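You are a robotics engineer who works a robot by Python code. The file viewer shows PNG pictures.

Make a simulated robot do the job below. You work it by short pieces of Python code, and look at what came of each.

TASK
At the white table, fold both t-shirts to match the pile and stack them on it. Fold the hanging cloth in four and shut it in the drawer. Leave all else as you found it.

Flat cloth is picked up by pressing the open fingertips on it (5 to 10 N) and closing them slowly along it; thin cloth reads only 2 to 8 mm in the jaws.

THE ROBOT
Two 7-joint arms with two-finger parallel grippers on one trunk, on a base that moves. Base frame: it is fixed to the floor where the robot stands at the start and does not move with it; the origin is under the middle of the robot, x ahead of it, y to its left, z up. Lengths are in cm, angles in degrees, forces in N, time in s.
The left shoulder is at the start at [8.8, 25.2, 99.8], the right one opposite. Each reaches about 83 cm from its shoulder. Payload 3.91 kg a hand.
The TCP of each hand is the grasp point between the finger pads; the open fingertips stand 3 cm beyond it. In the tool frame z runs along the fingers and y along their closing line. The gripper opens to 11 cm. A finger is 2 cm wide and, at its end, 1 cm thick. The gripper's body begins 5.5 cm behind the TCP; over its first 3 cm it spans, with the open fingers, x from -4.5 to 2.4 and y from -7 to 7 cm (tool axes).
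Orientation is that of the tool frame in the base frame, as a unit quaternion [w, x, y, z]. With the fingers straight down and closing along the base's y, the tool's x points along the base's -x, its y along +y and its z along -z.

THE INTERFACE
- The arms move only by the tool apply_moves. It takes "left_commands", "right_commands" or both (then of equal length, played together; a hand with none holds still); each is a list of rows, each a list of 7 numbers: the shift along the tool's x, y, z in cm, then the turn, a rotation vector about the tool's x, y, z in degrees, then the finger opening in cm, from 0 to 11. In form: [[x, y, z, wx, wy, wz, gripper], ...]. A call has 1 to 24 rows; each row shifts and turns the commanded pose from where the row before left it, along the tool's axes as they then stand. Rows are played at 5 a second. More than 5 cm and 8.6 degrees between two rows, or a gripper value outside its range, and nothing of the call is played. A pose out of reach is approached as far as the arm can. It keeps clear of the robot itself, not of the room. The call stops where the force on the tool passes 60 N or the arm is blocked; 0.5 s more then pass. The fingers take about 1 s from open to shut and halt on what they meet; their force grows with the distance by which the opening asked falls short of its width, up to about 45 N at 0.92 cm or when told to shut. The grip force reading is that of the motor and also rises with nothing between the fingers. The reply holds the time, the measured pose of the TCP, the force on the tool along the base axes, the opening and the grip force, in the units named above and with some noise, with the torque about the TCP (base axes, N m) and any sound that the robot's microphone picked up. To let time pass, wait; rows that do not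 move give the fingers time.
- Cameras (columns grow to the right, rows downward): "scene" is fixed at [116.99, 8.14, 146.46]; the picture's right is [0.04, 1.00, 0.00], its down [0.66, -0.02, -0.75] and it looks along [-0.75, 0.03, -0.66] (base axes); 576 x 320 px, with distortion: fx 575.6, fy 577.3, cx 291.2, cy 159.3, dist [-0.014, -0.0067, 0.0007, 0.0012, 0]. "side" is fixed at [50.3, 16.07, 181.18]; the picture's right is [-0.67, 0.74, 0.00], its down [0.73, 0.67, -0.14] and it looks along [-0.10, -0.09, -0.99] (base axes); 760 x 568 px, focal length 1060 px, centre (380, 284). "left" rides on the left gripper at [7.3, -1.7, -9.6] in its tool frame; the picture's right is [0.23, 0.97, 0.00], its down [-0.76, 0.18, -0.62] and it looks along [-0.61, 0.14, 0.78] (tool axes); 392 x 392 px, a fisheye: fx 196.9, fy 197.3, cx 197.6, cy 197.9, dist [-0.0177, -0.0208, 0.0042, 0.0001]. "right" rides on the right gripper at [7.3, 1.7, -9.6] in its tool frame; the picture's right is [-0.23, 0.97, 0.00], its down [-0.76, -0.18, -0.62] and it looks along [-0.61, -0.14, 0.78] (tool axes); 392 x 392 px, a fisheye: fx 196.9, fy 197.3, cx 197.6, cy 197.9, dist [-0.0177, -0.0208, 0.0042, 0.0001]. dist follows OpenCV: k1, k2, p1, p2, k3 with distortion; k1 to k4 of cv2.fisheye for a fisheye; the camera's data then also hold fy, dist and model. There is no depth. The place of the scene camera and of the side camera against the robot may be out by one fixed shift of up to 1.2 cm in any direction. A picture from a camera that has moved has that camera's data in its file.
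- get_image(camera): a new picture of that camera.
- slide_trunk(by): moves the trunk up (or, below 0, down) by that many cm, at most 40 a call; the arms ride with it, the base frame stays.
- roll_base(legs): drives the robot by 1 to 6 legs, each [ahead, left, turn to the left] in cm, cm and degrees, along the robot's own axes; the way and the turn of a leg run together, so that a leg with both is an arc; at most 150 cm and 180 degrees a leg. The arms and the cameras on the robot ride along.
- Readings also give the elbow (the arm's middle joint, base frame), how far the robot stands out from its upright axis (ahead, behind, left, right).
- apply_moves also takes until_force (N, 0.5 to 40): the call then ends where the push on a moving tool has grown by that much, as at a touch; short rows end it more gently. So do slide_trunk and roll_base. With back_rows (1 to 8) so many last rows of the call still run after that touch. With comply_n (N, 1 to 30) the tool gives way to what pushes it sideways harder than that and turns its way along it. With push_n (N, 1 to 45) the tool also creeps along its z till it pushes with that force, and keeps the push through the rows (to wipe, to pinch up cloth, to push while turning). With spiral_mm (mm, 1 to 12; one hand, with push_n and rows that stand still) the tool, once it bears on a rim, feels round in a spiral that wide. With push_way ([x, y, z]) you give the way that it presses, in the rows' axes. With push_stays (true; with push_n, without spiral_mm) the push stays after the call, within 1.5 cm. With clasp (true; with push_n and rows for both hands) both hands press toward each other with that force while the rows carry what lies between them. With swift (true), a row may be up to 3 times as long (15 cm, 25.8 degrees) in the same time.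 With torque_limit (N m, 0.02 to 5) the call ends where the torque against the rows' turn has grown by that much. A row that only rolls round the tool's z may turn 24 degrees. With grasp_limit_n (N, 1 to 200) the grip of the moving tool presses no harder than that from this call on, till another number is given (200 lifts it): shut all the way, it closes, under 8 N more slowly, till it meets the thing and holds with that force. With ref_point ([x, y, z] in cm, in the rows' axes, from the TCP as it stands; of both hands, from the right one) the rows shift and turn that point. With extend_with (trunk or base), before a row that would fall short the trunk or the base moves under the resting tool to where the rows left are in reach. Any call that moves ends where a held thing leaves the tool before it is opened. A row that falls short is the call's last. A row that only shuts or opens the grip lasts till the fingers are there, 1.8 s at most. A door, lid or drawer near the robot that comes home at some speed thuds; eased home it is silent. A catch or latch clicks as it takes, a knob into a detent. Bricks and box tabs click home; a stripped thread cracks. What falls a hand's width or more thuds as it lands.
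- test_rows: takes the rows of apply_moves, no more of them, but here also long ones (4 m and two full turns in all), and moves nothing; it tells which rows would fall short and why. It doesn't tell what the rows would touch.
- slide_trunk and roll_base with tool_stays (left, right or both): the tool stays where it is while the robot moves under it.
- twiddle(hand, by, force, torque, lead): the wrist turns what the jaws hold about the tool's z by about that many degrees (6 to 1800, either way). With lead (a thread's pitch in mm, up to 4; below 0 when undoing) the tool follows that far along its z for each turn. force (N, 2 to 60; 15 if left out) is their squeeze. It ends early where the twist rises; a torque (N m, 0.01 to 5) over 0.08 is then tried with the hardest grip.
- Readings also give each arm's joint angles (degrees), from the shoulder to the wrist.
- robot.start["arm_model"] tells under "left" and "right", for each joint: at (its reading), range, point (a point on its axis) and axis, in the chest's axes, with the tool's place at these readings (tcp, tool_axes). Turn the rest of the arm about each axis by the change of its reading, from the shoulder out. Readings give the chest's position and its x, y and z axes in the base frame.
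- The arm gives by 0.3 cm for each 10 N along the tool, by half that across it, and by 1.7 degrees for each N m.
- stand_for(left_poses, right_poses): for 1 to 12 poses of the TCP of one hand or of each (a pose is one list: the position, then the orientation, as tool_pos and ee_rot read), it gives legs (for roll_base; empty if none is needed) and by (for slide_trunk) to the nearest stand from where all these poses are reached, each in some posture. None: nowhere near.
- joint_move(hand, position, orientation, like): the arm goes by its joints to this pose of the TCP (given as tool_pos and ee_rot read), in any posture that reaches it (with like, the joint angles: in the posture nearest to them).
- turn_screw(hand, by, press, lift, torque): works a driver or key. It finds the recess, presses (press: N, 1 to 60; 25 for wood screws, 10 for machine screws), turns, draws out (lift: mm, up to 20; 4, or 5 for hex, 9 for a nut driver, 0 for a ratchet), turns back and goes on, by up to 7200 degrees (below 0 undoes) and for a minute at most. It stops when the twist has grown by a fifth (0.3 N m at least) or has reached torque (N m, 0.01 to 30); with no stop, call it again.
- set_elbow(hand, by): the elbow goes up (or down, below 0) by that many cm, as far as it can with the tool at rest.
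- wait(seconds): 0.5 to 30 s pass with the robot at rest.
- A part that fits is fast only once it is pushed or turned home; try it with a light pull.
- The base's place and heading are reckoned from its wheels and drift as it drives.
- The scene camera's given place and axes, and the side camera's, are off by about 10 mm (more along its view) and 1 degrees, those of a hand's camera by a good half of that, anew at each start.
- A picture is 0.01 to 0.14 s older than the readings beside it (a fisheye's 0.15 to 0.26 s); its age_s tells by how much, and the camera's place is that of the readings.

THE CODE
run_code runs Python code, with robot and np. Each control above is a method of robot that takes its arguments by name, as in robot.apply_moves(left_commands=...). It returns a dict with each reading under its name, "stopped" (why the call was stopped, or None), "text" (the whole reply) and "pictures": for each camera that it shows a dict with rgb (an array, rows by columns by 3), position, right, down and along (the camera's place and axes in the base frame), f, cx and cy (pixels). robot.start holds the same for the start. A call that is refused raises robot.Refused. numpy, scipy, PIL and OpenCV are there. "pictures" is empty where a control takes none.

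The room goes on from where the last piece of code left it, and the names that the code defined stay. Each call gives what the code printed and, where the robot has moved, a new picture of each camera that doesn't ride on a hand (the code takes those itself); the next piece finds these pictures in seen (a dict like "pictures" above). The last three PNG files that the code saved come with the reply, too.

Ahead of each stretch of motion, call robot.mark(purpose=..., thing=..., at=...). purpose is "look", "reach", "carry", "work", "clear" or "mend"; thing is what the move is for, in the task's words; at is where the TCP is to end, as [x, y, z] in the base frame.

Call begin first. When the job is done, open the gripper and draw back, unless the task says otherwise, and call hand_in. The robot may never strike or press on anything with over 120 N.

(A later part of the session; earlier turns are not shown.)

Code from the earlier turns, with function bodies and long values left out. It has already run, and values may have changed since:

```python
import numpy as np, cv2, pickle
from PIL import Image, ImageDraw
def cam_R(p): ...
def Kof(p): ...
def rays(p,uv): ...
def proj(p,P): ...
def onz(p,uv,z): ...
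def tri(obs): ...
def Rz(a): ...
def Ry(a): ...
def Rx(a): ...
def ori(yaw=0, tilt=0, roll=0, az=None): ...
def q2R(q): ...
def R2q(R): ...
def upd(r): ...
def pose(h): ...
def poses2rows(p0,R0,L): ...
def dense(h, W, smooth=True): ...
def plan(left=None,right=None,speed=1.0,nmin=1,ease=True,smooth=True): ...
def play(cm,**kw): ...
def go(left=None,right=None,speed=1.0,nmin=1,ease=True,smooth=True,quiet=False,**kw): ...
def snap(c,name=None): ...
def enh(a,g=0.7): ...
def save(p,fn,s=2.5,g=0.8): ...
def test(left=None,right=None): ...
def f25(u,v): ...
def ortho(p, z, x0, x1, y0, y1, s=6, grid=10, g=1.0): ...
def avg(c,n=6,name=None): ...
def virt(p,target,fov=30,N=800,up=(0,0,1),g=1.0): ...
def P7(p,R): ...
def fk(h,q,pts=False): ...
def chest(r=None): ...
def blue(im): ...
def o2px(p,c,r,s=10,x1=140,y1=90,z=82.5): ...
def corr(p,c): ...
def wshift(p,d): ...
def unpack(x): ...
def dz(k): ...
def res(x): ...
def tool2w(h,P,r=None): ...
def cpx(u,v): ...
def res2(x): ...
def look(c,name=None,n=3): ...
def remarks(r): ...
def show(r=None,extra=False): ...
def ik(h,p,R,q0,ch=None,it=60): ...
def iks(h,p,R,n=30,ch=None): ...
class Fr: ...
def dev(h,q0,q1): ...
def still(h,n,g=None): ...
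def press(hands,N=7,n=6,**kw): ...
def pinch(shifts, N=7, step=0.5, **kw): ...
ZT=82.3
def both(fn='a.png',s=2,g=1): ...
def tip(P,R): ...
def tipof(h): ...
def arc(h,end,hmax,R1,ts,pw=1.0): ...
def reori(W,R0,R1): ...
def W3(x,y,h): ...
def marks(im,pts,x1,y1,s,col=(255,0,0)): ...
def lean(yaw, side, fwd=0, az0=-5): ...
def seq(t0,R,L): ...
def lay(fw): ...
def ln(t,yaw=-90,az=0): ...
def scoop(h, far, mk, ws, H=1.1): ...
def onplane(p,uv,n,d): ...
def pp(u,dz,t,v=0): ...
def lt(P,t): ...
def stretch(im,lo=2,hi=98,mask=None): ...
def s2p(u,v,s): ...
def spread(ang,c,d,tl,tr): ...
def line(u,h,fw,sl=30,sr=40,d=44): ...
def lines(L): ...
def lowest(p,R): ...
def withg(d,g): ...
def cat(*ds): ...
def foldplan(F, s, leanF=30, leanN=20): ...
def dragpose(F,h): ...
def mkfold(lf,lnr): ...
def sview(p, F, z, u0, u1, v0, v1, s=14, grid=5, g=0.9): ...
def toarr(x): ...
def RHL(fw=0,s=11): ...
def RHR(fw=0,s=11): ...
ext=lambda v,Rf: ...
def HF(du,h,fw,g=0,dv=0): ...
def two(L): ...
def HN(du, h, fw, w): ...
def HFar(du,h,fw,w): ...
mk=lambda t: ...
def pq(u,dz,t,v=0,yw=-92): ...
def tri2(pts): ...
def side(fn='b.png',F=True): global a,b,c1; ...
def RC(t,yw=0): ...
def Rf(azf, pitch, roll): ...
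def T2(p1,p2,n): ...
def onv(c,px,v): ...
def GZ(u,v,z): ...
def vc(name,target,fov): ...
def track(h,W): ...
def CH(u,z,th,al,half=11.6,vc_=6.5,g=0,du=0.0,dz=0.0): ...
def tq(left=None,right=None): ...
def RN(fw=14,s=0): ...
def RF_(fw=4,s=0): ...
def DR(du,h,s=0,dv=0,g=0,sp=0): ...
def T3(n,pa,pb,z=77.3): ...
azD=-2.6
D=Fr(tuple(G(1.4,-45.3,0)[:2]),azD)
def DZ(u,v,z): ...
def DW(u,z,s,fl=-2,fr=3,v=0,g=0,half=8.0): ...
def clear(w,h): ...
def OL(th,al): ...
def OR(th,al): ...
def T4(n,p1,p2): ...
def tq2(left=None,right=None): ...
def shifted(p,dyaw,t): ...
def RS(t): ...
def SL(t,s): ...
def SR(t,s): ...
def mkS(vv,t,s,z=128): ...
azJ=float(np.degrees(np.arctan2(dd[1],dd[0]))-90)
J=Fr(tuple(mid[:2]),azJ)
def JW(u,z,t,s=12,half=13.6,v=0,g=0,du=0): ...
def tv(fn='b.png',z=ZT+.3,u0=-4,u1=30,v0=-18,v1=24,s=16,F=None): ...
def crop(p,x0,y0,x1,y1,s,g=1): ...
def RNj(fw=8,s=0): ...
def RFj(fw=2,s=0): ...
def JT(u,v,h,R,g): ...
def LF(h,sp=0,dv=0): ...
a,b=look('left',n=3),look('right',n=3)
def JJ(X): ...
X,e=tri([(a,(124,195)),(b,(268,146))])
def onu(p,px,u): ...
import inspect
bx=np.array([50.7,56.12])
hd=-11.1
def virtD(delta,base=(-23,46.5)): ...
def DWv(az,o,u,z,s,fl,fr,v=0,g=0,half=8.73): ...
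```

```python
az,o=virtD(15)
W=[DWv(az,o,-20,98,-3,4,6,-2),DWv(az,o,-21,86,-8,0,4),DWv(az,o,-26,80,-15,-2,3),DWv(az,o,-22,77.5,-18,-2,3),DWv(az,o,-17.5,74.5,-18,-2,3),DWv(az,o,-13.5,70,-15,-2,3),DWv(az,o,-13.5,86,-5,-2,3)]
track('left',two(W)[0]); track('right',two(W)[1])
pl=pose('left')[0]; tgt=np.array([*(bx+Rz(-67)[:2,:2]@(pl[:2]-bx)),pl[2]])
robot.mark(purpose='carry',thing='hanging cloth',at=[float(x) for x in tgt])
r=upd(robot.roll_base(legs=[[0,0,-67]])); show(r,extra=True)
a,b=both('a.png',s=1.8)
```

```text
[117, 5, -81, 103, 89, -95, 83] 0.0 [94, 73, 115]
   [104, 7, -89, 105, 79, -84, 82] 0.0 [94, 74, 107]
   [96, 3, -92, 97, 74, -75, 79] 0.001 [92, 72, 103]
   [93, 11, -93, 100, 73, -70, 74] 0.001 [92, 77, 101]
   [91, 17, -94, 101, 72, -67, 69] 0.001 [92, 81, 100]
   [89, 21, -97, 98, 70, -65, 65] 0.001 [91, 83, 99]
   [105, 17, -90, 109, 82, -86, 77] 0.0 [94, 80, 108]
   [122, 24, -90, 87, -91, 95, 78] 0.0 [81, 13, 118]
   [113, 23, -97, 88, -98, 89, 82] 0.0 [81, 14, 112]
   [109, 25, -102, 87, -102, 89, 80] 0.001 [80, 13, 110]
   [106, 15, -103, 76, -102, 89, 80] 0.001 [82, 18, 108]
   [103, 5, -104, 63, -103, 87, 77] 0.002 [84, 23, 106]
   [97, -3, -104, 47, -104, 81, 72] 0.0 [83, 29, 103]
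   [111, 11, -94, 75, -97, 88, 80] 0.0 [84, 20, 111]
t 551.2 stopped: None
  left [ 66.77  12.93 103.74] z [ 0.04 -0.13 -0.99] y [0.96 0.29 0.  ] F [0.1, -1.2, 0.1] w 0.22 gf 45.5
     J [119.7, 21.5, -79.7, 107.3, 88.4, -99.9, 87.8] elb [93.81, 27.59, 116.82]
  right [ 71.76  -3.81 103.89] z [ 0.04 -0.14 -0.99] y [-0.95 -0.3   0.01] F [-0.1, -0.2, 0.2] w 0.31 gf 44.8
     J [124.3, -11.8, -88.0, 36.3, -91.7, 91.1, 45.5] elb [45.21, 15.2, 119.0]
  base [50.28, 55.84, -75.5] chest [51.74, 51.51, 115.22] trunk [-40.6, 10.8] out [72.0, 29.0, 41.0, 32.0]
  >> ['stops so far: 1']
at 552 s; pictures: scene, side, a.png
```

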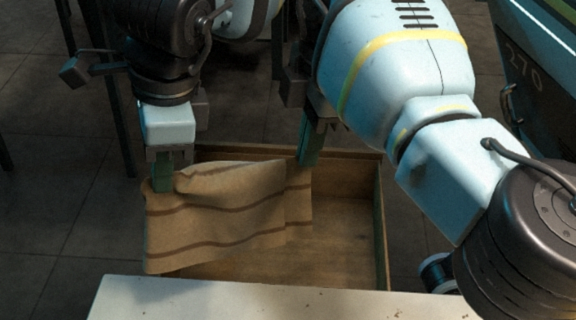

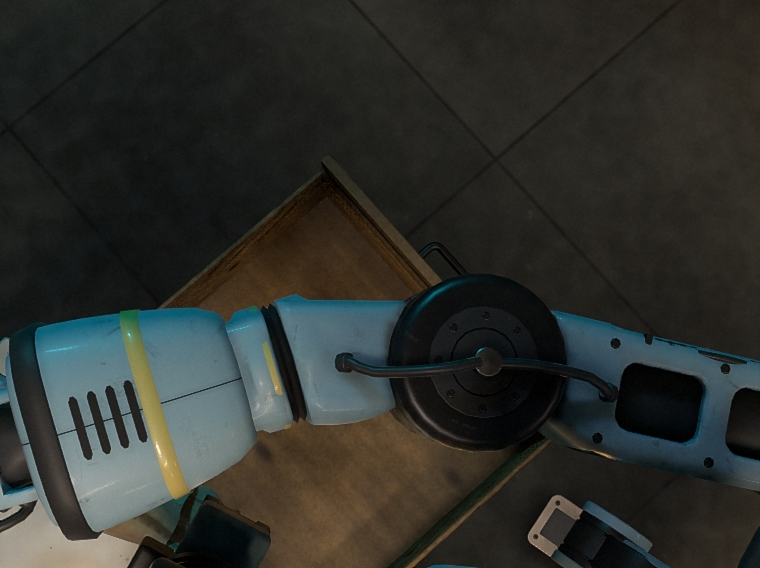

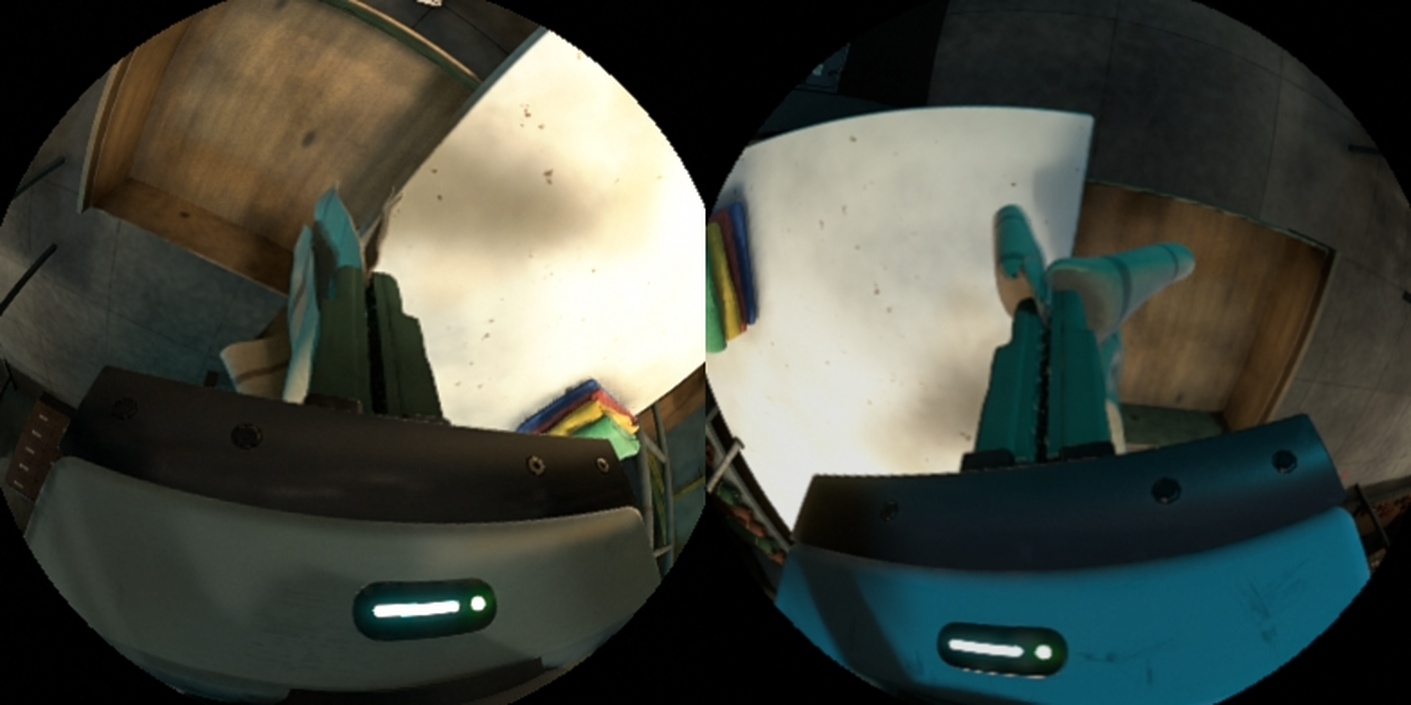

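```python
a,b=look('left',n=4),look('right',n=4); pc=look('scene',n=4)
Image.fromarray(np.hstack([sview(a,D,77.5,-42,10,-26,26,s=13,grid=4),sview(b,D,77.5,-42,10,-26,26,s=13,grid=4)])).save('a.png')
Image.fromarray(np.hstack([sview(a,D,82.3,-42,10,-26,26,s=13,grid=4),sview(b,D,82.3,-42,10,-26,26,s=13,grid=4)])).save('b.png')
crop(pc,120,130,340,300,5,.7).save('c.png')
print(D.o,D.az,D.inv(tipof('left')),D.inv(tipof('right')),D.inv(np.array([50.28,55.84,0])))
```

```text
[71.35  8.27] -2.6 [-4.65  4.04] [  1.09 -12.46] [-23.21  46.56]
at 553 s; pictures: a.png, b.png, c.png
```

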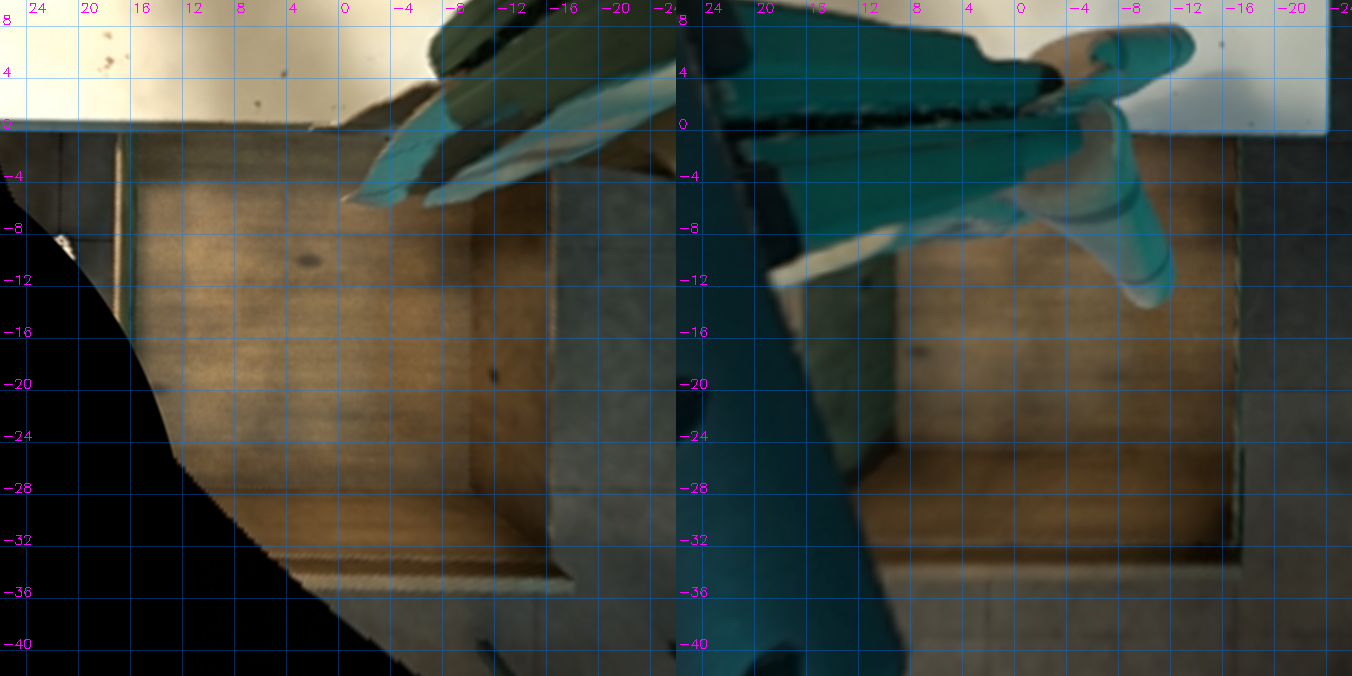

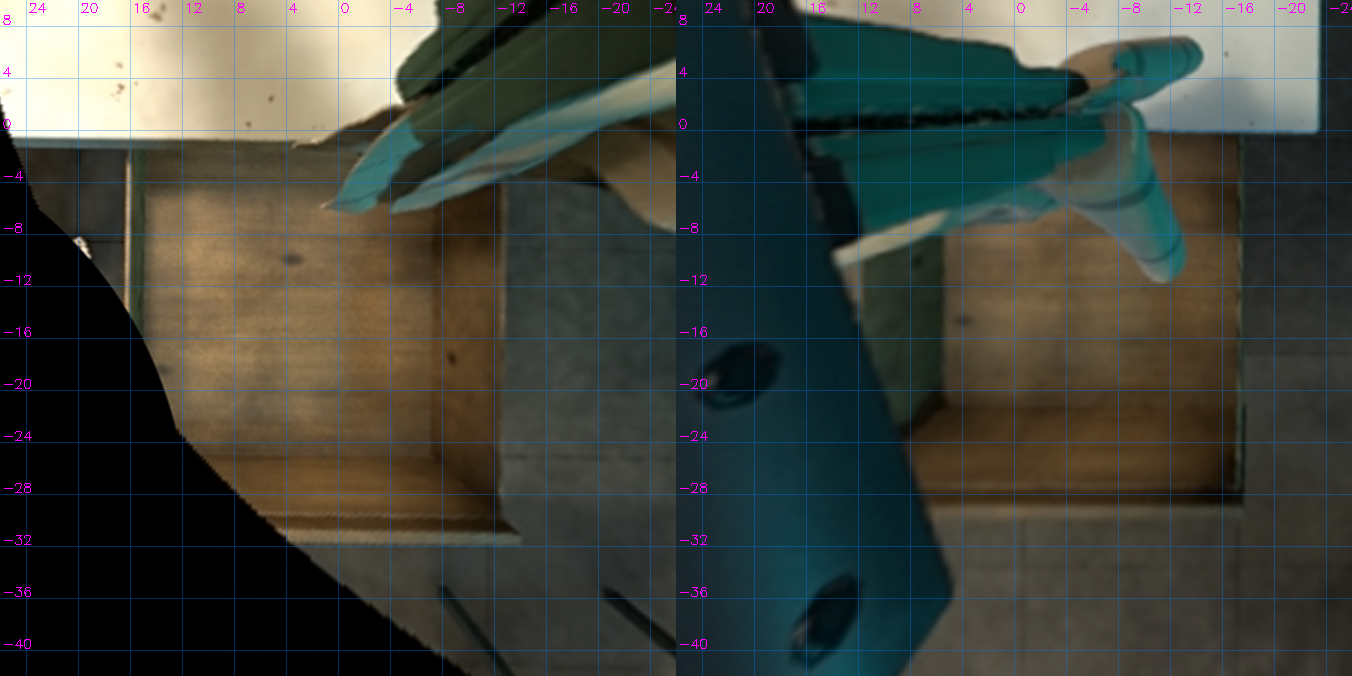

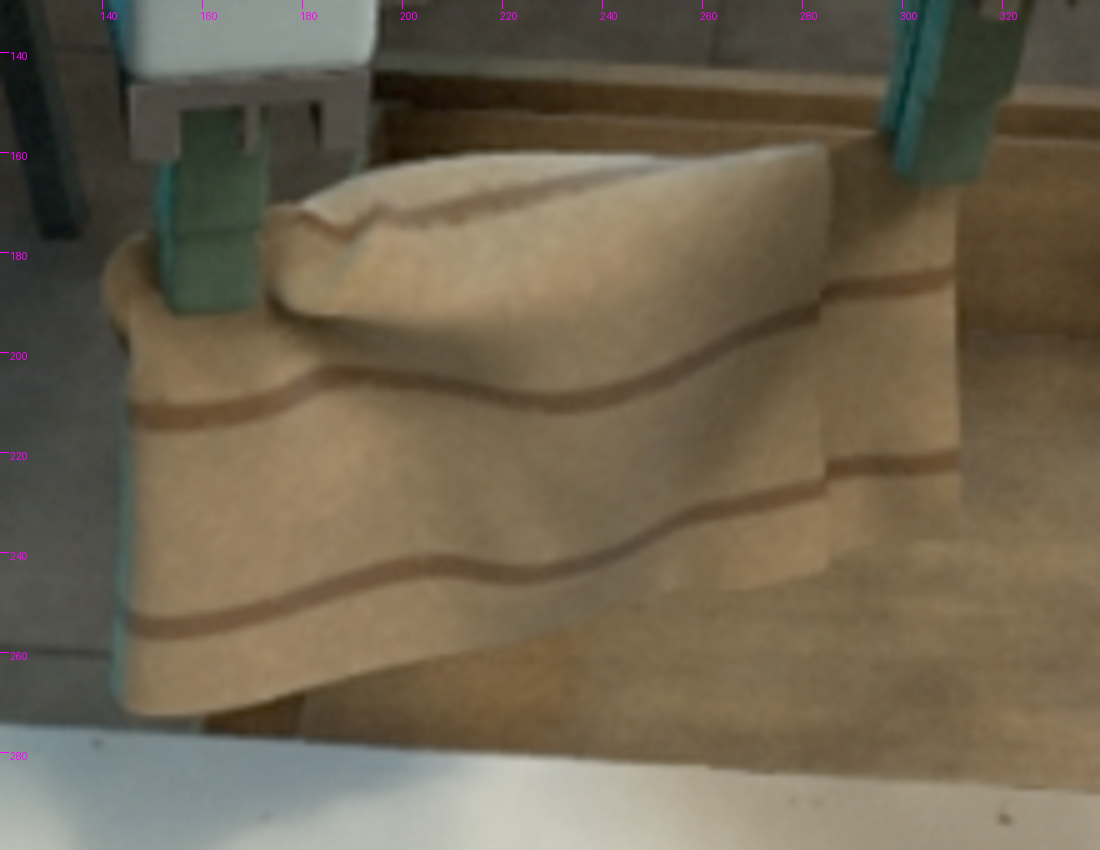

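```python
hf=np.linalg.norm((tipof('left')-tipof('right'))[:2])/2; print('half',hf)
def ond(p,px,u):
    d=rays(p,np.array(px,float))[0]; o=np.array(p['position']); s_=(u-D.inv(o)[0])/(d@Rz(azD)[:,0]); X=o+s_*d; return np.round([*D.inv(X),X[2]],1).tolist()
print('rf',[ond(pc,(161,191),u) for u in (1.1,2,3)]); print('Ltube',[ond(pc,(147,272),u) for u in (3,4.5,6)])
print('lf',[ond(pc,(308,165),u) for u in (-4.6,-3.7,-3)]); print('near',[ond(pc,(311,236),u) for u in (-4,-2.5,-1)])
def DL(u,z,s,fl=-2,fr=3,v=.6,g=0): return DW(u,z,s,fl,fr,v,g,half=hf)
IN=[DL(-12,99,0,6,7,-2),DL(-20.5,93,-2,3,5,0),DL(-22,84.5,-4,0,4),DL(-24.8,80.3,-12)]
LAY=[DL(-22.5,78.2,-14),DL(-18.5,76.6,-16),DL(-15,73.6,-15),DL(-12,70.2,-12)]
OUT=[DL(-12,74,-10,g=3),DL(-13,86,-4,g=3)]
print(tq2(*two(IN+LAY+OUT)))
for w in IN[-1:]+LAY: print(clear(w[0],'left'),clear(w[1],'right'))
```

```text
half 8.73702209735656
rf [[1.1, -12.7, 102.4], [2.0, -12.4, 103.3], [3.0, -12.1, 104.3]]
Ltube [[3.0, -15.8, 90.6], [4.5, -15.2, 92.6], [6.0, -14.6, 94.6]]
lf [[-4.6, 3.4, 101.2], [-3.7, 3.4, 102.0], [-3.0, 3.4, 102.6]]
near [[-4.0, 4.0, 89.3], [-2.5, 4.0, 91.1], [-1.0, 3.9, 92.8]]
every row is in reach
[(90.4, -26.9, -20.7, 18.8), (87.0, -29.9, -15.6, 11.5)] [(90.4, -26.9, -20.7, 17.4), (86.9, -29.9, -15.6, 10.2)]
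[(88.1, -24.2, -17.9, 18.8), (84.6, -27.2, -12.9, 11.5)] [(88.2, -24.2, -17.9, 17.4), (84.5, -27.2, -12.9, 10.2)]
[(86.4, -19.8, -13.4, 18.8), (82.7, -22.9, -8.6, 11.5)] [(86.5, -19.8, -13.4, 17.4), (82.6, -22.9, -8.6, 10.2)]
[(83.5, -16.5, -10.1, 18.8), (79.8, -19.6, -5.3, 11.5)] [(83.6, -16.5, -10.1, 17.4), (79.8, -19.6, -5.3, 10.2)]
[(80.3, -14.1, -7.9, 18.8), (76.9, -17.1, -2.8, 11.5)] [(80.3, -14.1, -7.9, 17.4), (76.8, -17.1, -2.8, 10.2)]
at 553 s; pictures: scene, side
```

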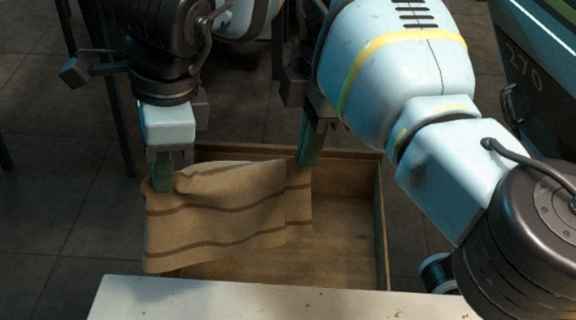

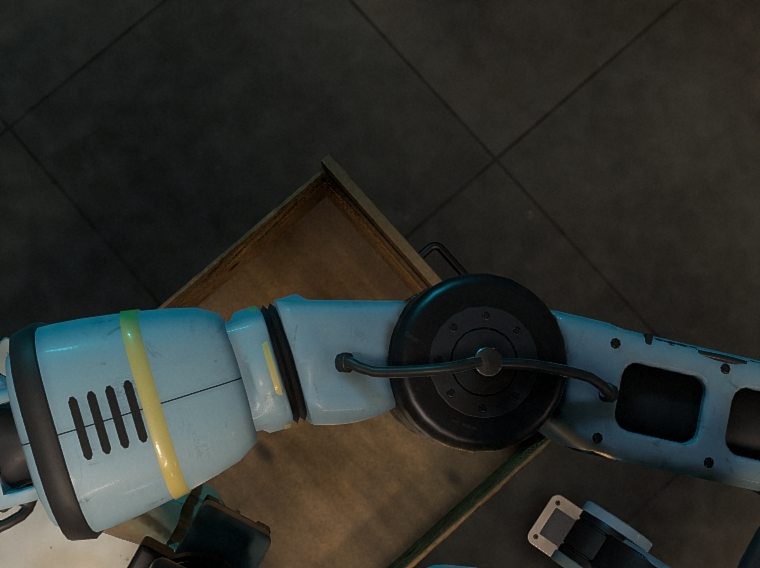

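```python
robot.mark(purpose='carry',thing='hanging cloth',at=[float(x) for x in LAY[-1][0][0]])
r=go(*two(IN[:2]+[DL(-22,84.5,-4,0,4),DL(-23.2,82,-8,-1,3.5)]),speed=.5)
a,b=both('a.png',s=1.8); pc=look('scene',n=3); crop(pc,160,90,420,300,4,.7).save('c.png')
```

```text
t 556.7 stopped: None
  left [48.99 18.44 85.01] z [-0.14  0.02 -0.99] y [ 0.99 -0.04 -0.14] F [-0.3, -1.0, -0.1] w 0.22 gf 45.0
  right [48.18  1.35 85.05] z [-0.14 -0.05 -0.99] y [-0.99  0.05  0.14] F [0.0, 0.0, 0.1] w 0.31 gf 44.6
  >> ["left joints allow a turn about the tool's z of: [250.0, -110.0]", "right joints allow a turn about the tool's z of: [90.0, -250.0]", 'stops so far: 1']
at 558 s; pictures: scene, side, a.png, c.png
```

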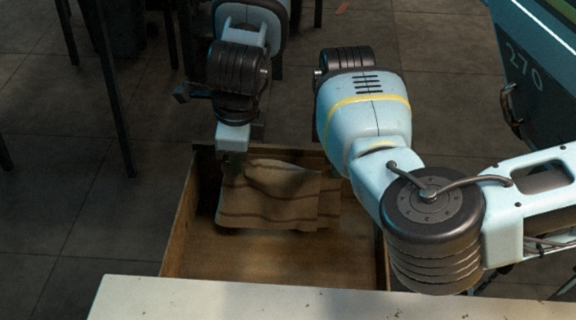

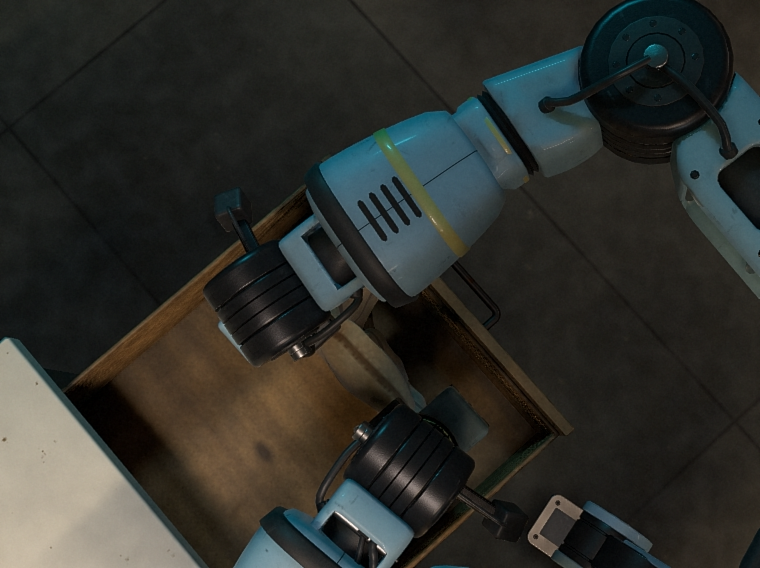

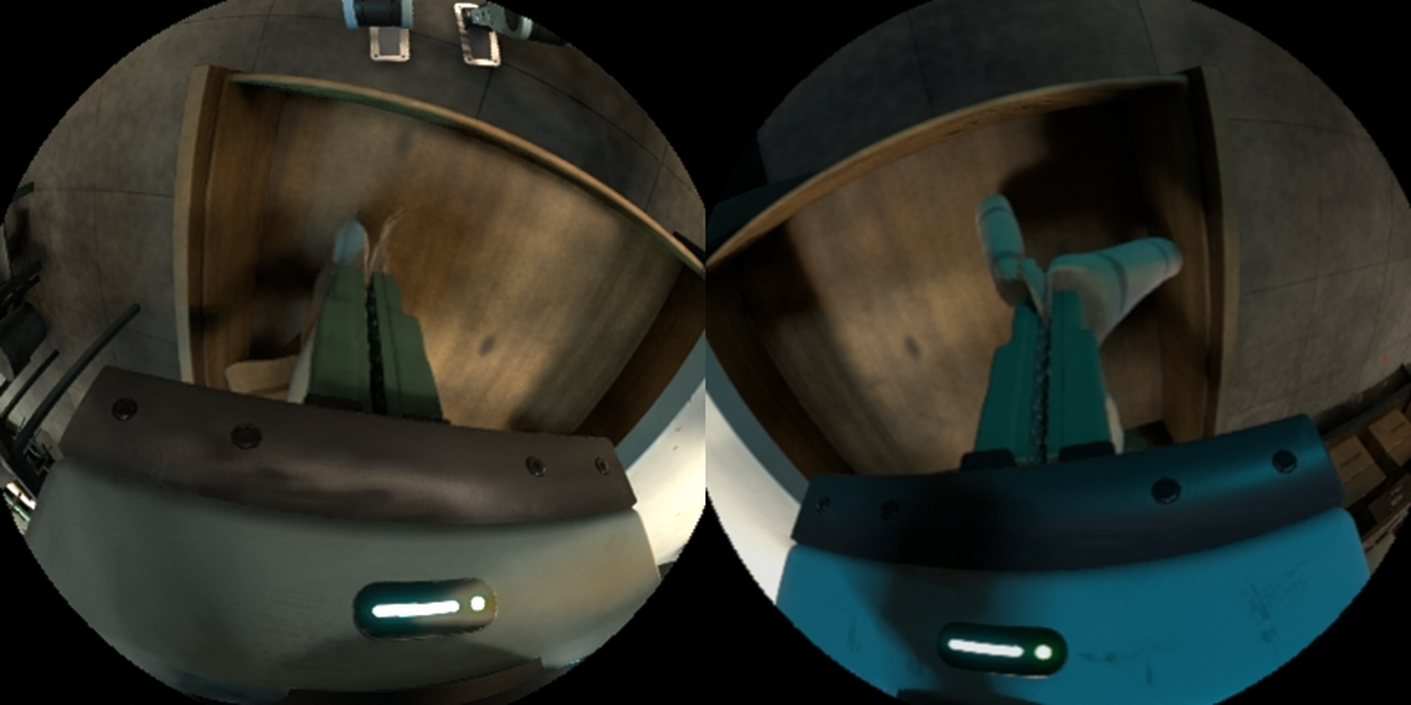

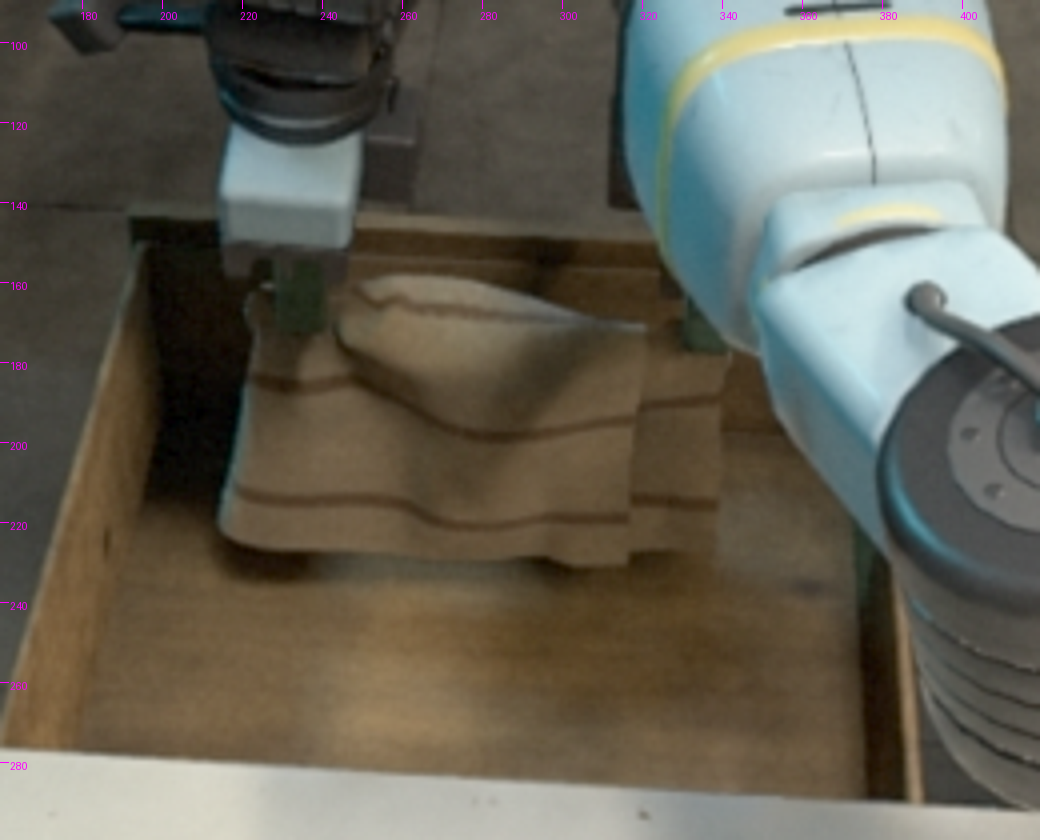

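```python
def DD(X): return np.round([*D.inv(X),X[2]],1)
X,e=tri([(a,(271,191.7)),(b,(114.7,192.8))]); print('knot',DD(X),e)
X,e=tri([(a,(127,204)),(b,(262,143))]); print('R tube',DD(X),e)
X,e=tri([(b,(114.7,192.8)),(pc,(279,258))]); print('knot2',DD(X),e)
X,e=tri([(b,(159,109)),(pc,(216,222))]); print('L tube',DD(X),e)
X,e=tri([(a,(223,117)),(pc,(339,227))]); print('near corner',DD(X),e)
print(DD(tipof('left')),DD(tipof('right')))
Image.fromarray(np.hstack([sview(a,D,66.5,-38,2,-20,20,s=16,grid=4,g=.6),sview(b,D,66.5,-38,2,-20,20,s=16,grid=4,g=.6)])).save('a.png')
Image.fromarray(np.hstack([sview(a,D,82.3,-20,10,-20,20,s=16,grid=2,g=.8),sview(b,D,82.3,-20,10,-20,20,s=16,grid=2,g=.8)])).save('b.png')
```

```text
knot [-9.6 -0.8 66.2] [0.4, 0.4]
R tube [-32.7  -5.5  73.2] [0.25, 0.25]
knot2 [-12.8  -2.1  72.6] [1.72, 1.72]
L tube [-21.6 -12.   72.4] [0.31, 0.31]
near corner [-22.3   9.9  70.6] [0.28, 0.28]
[-23.2   9.2  82. ] [-23.2  -8.1  82.1]
at 558 s; pictures: a.png, b.png
```

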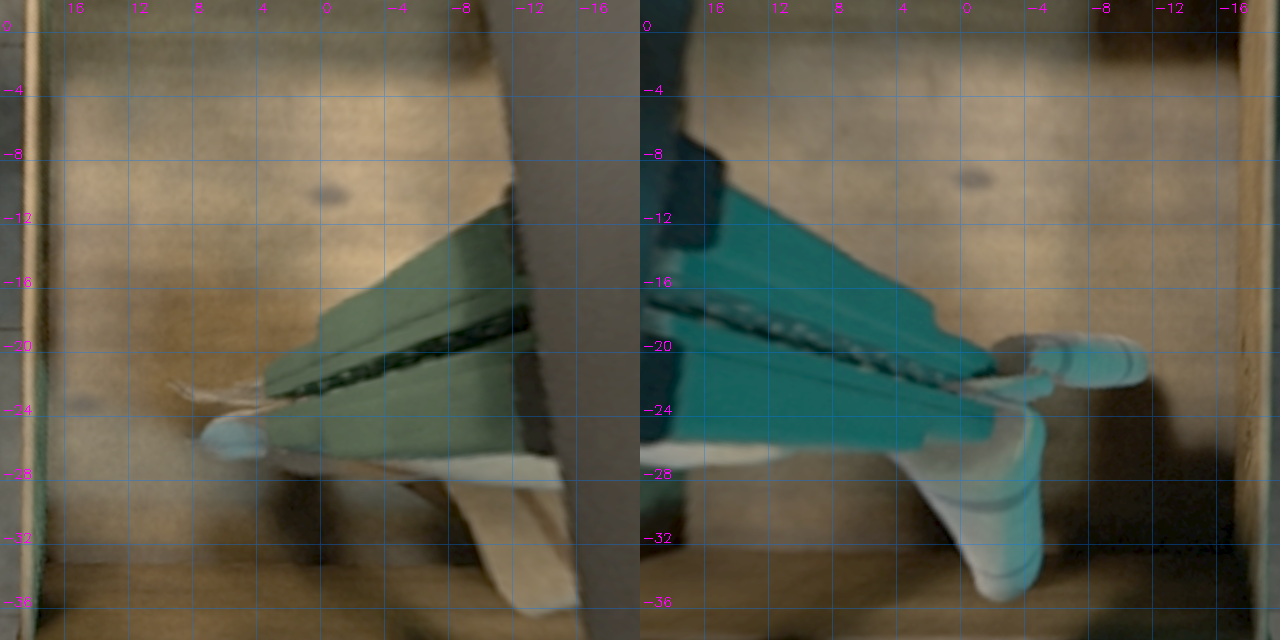

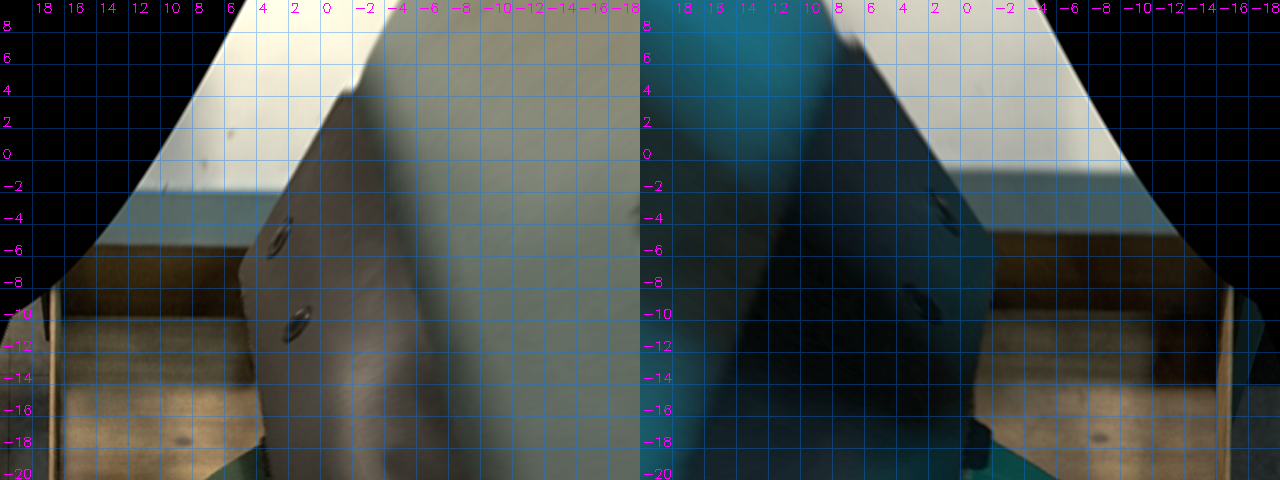

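```python
LAY=[DL(-24.4,79.0,-12),DL(-22.3,77.5,-14),DL(-18.6,75.8,-15),DL(-15.2,73.1,-14),DL(-12.5,70.0,-11)]
print(tq2(*two(LAY)))
robot.mark(purpose='carry',thing='hanging cloth',at=[float(x) for x in LAY[-1][0][0]])
r=go(*two(LAY),speed=.35,until_force=7)
print(DD(tipof('left')),DD(tipof('right')))
a,b=both('a.png',s=1.8,g=.7)
```

```text
every row is in reach
t 565.4 stopped: None
  left [59.86 18.15 72.98] z [-0.19  0.05 -0.98] y [ 0.98 -0.04 -0.2 ] F [-0.5, -1.4, -0.3] w 0.22 gf 45.4
  right [59.07  0.79 72.89] z [-0.2  -0.05 -0.98] y [-0.98  0.05  0.2 ] F [-0.3, 0.1, 0.1] w 0.31 gf 45.4
  >> ["left joints allow a turn about the tool's z of: [240.0, -150.0]", "right joints allow a turn about the tool's z of: [100.0, -250.0]", 'stops so far: 1']
[-12.5   9.5  70. ] [-12.5  -8.2  70. ]
at 566 s; pictures: scene, side, a.png
```

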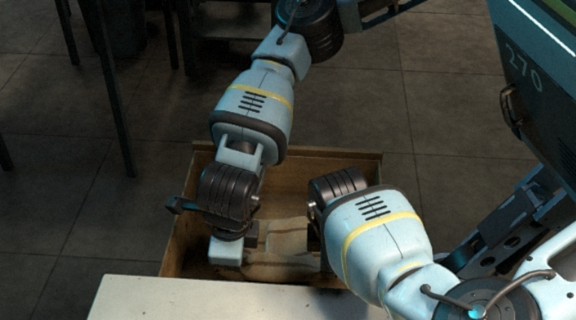

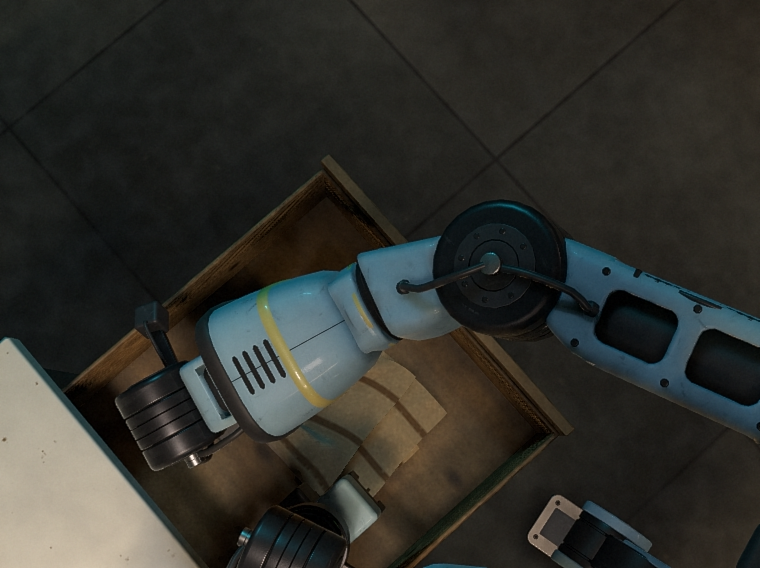

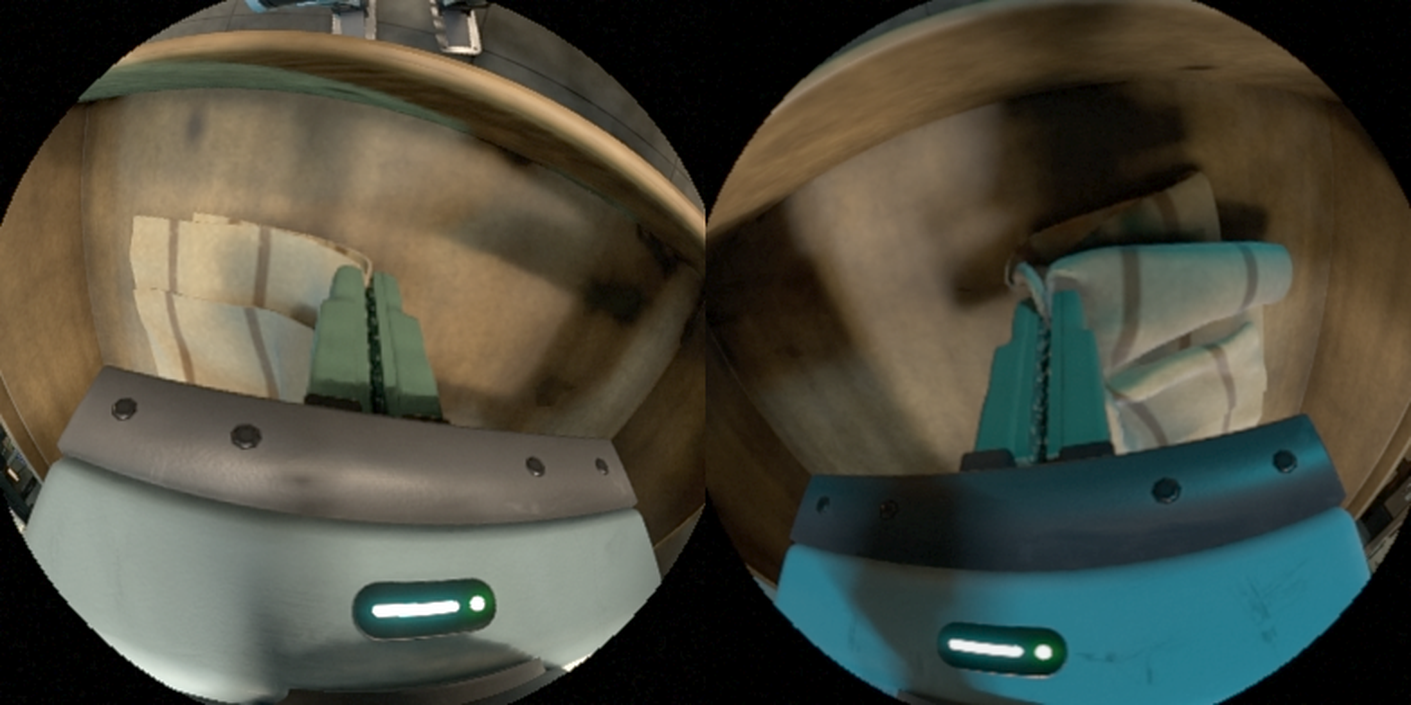

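```python
a,b=look('left',n=4),look('right',n=4); ps=look('side',n=4)
Image.fromarray(np.hstack([sview(a,D,67.0,-32,-2,-17,17,s=19,grid=2,g=.6),sview(b,D,67.0,-32,-2,-17,17,s=19,grid=2,g=.6)])).save('a.png')
crop(ps,220,300,500,560,4,.55).save('b.png')
crop(b,140,70,350,270,5,.6).save('c.png')
```

```text
at 566 s; pictures: a.png, b.png, c.png
```

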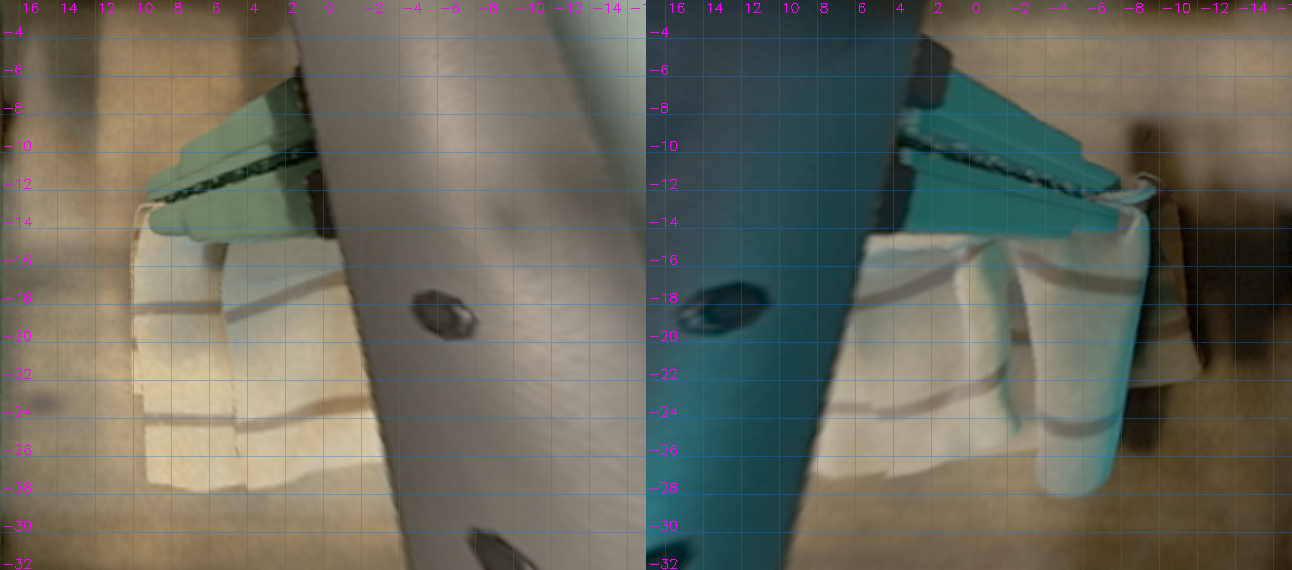

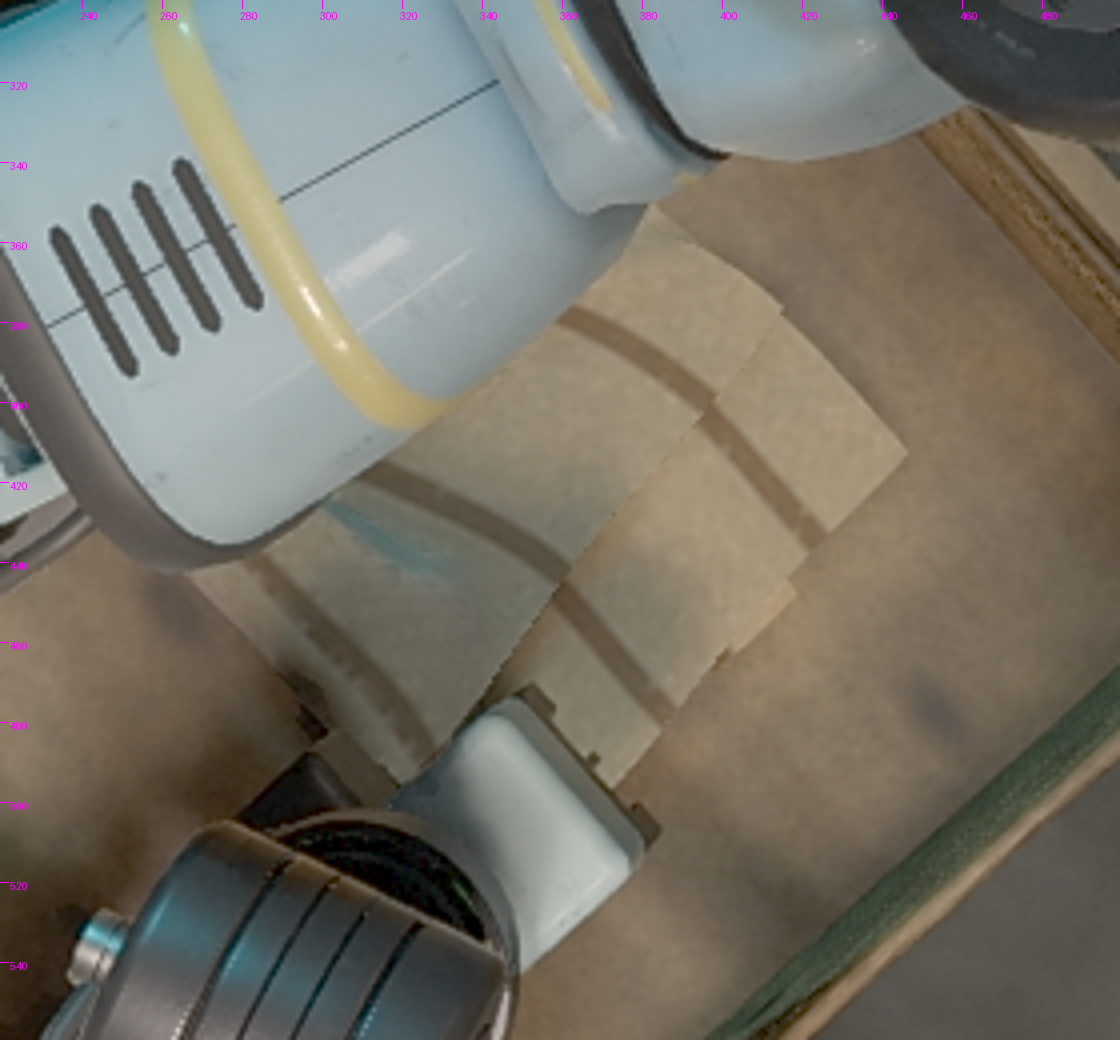

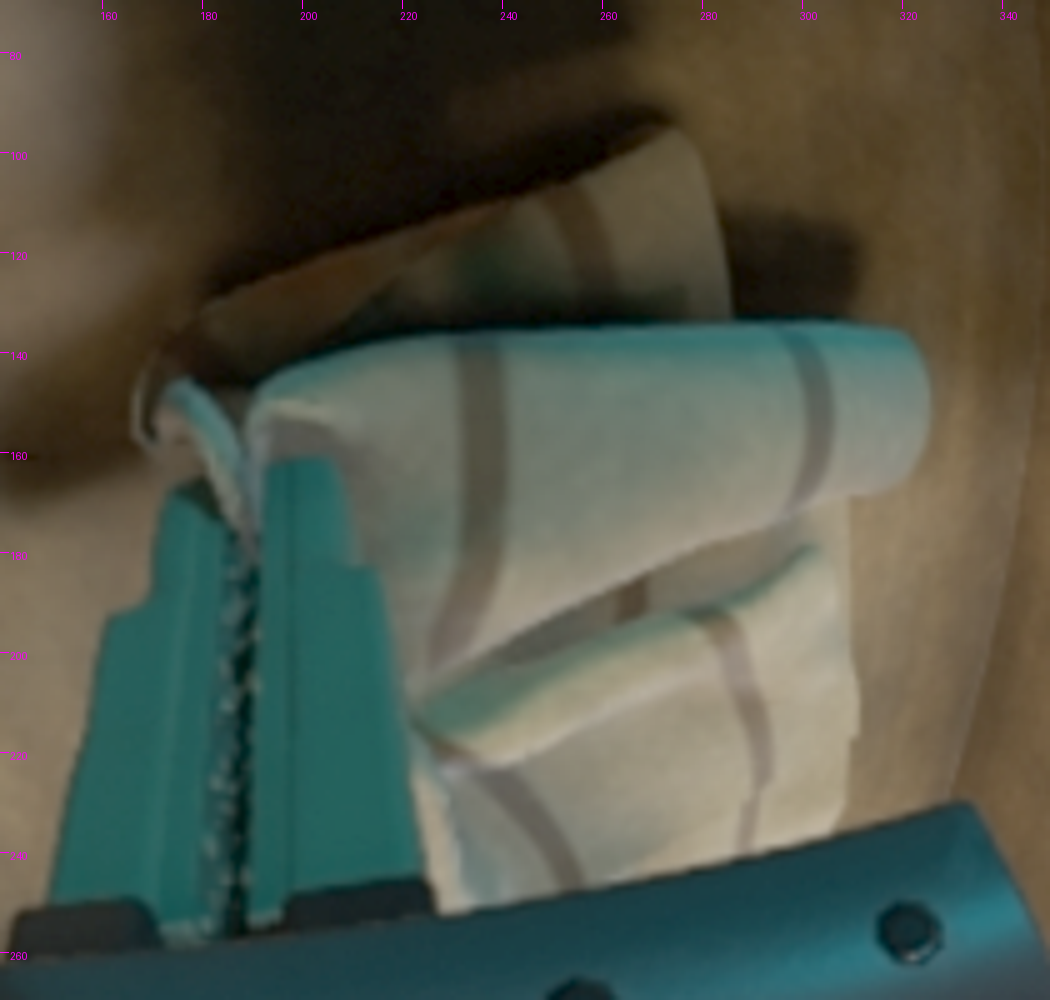

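```python
W1=[DL(-12.4,68.6,-11)]
W2=[DL(-11.2,68.8,-6,g=2.6),DL(-10.6,73.5,-3,g=3),DL(-14,82,-2,g=3)]
print(tq2(*two(W1+W2)))
for w in W1+W2: print(clear(w[0],'left'),clear(w[1],'right'))
r=go(*two(W1),speed=.3,until_force=6)
a,b=look('left',n=3),look('right',n=3)
Image.fromarray(np.hstack([sview(a,D,67.0,-32,-2,-17,17,s=19,grid=2,g=.6),sview(b,D,67.0,-32,-2,-17,17,s=19,grid=2,g=.6)])).save('a.png')
both('b.png',s=1.8,g=.7)
```

```text
every row is in reach
[(78.7, -14.7, -8.6, 18.8), (75.4, -17.6, -3.3, 11.5)] [(78.8, -14.7, -8.6, 17.4), (75.4, -17.6, -3.3, 10.2)]
[(79.1, -14.4, -8.7, 18.8), (76.4, -17.3, -3.0, 11.5)] [(79.2, -14.4, -8.7, 17.4), (76.3, -17.3, -3.0, 10.1)]
[(83.9, -14.4, -8.9, 18.8), (81.5, -17.1, -3.0, 11.5)] [(84.0, -14.4, -8.9, 17.4), (81.4, -17.1, -3.0, 10.1)]
[(92.4, -17.9, -12.6, 18.8), (90.1, -20.7, -6.6, 11.4)] [(92.5, -17.9, -12.6, 17.4), (90.0, -20.7, -6.6, 10.1)]
t 566.5 stopped: None
  left [59.91 18.1  71.54] z [-0.19  0.04 -0.98] y [ 0.98 -0.04 -0.19] F [-0.3, -1.2, 0.1] w 0.22 gf 45.0
  right [59.11  0.81 71.61] z [-0.19 -0.04 -0.98] y [-0.98  0.06  0.19] F [-0.4, 0.4, 0.5] w 0.31 gf 45.3
  >> ["left joints allow a turn about the tool's z of: [240.0, -150.0]", "right joints allow a turn about the tool's z of: [100.0, -240.0]", 'stops so far: 1']
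at 567 s; pictures: scene, side, a.png, b.png
```

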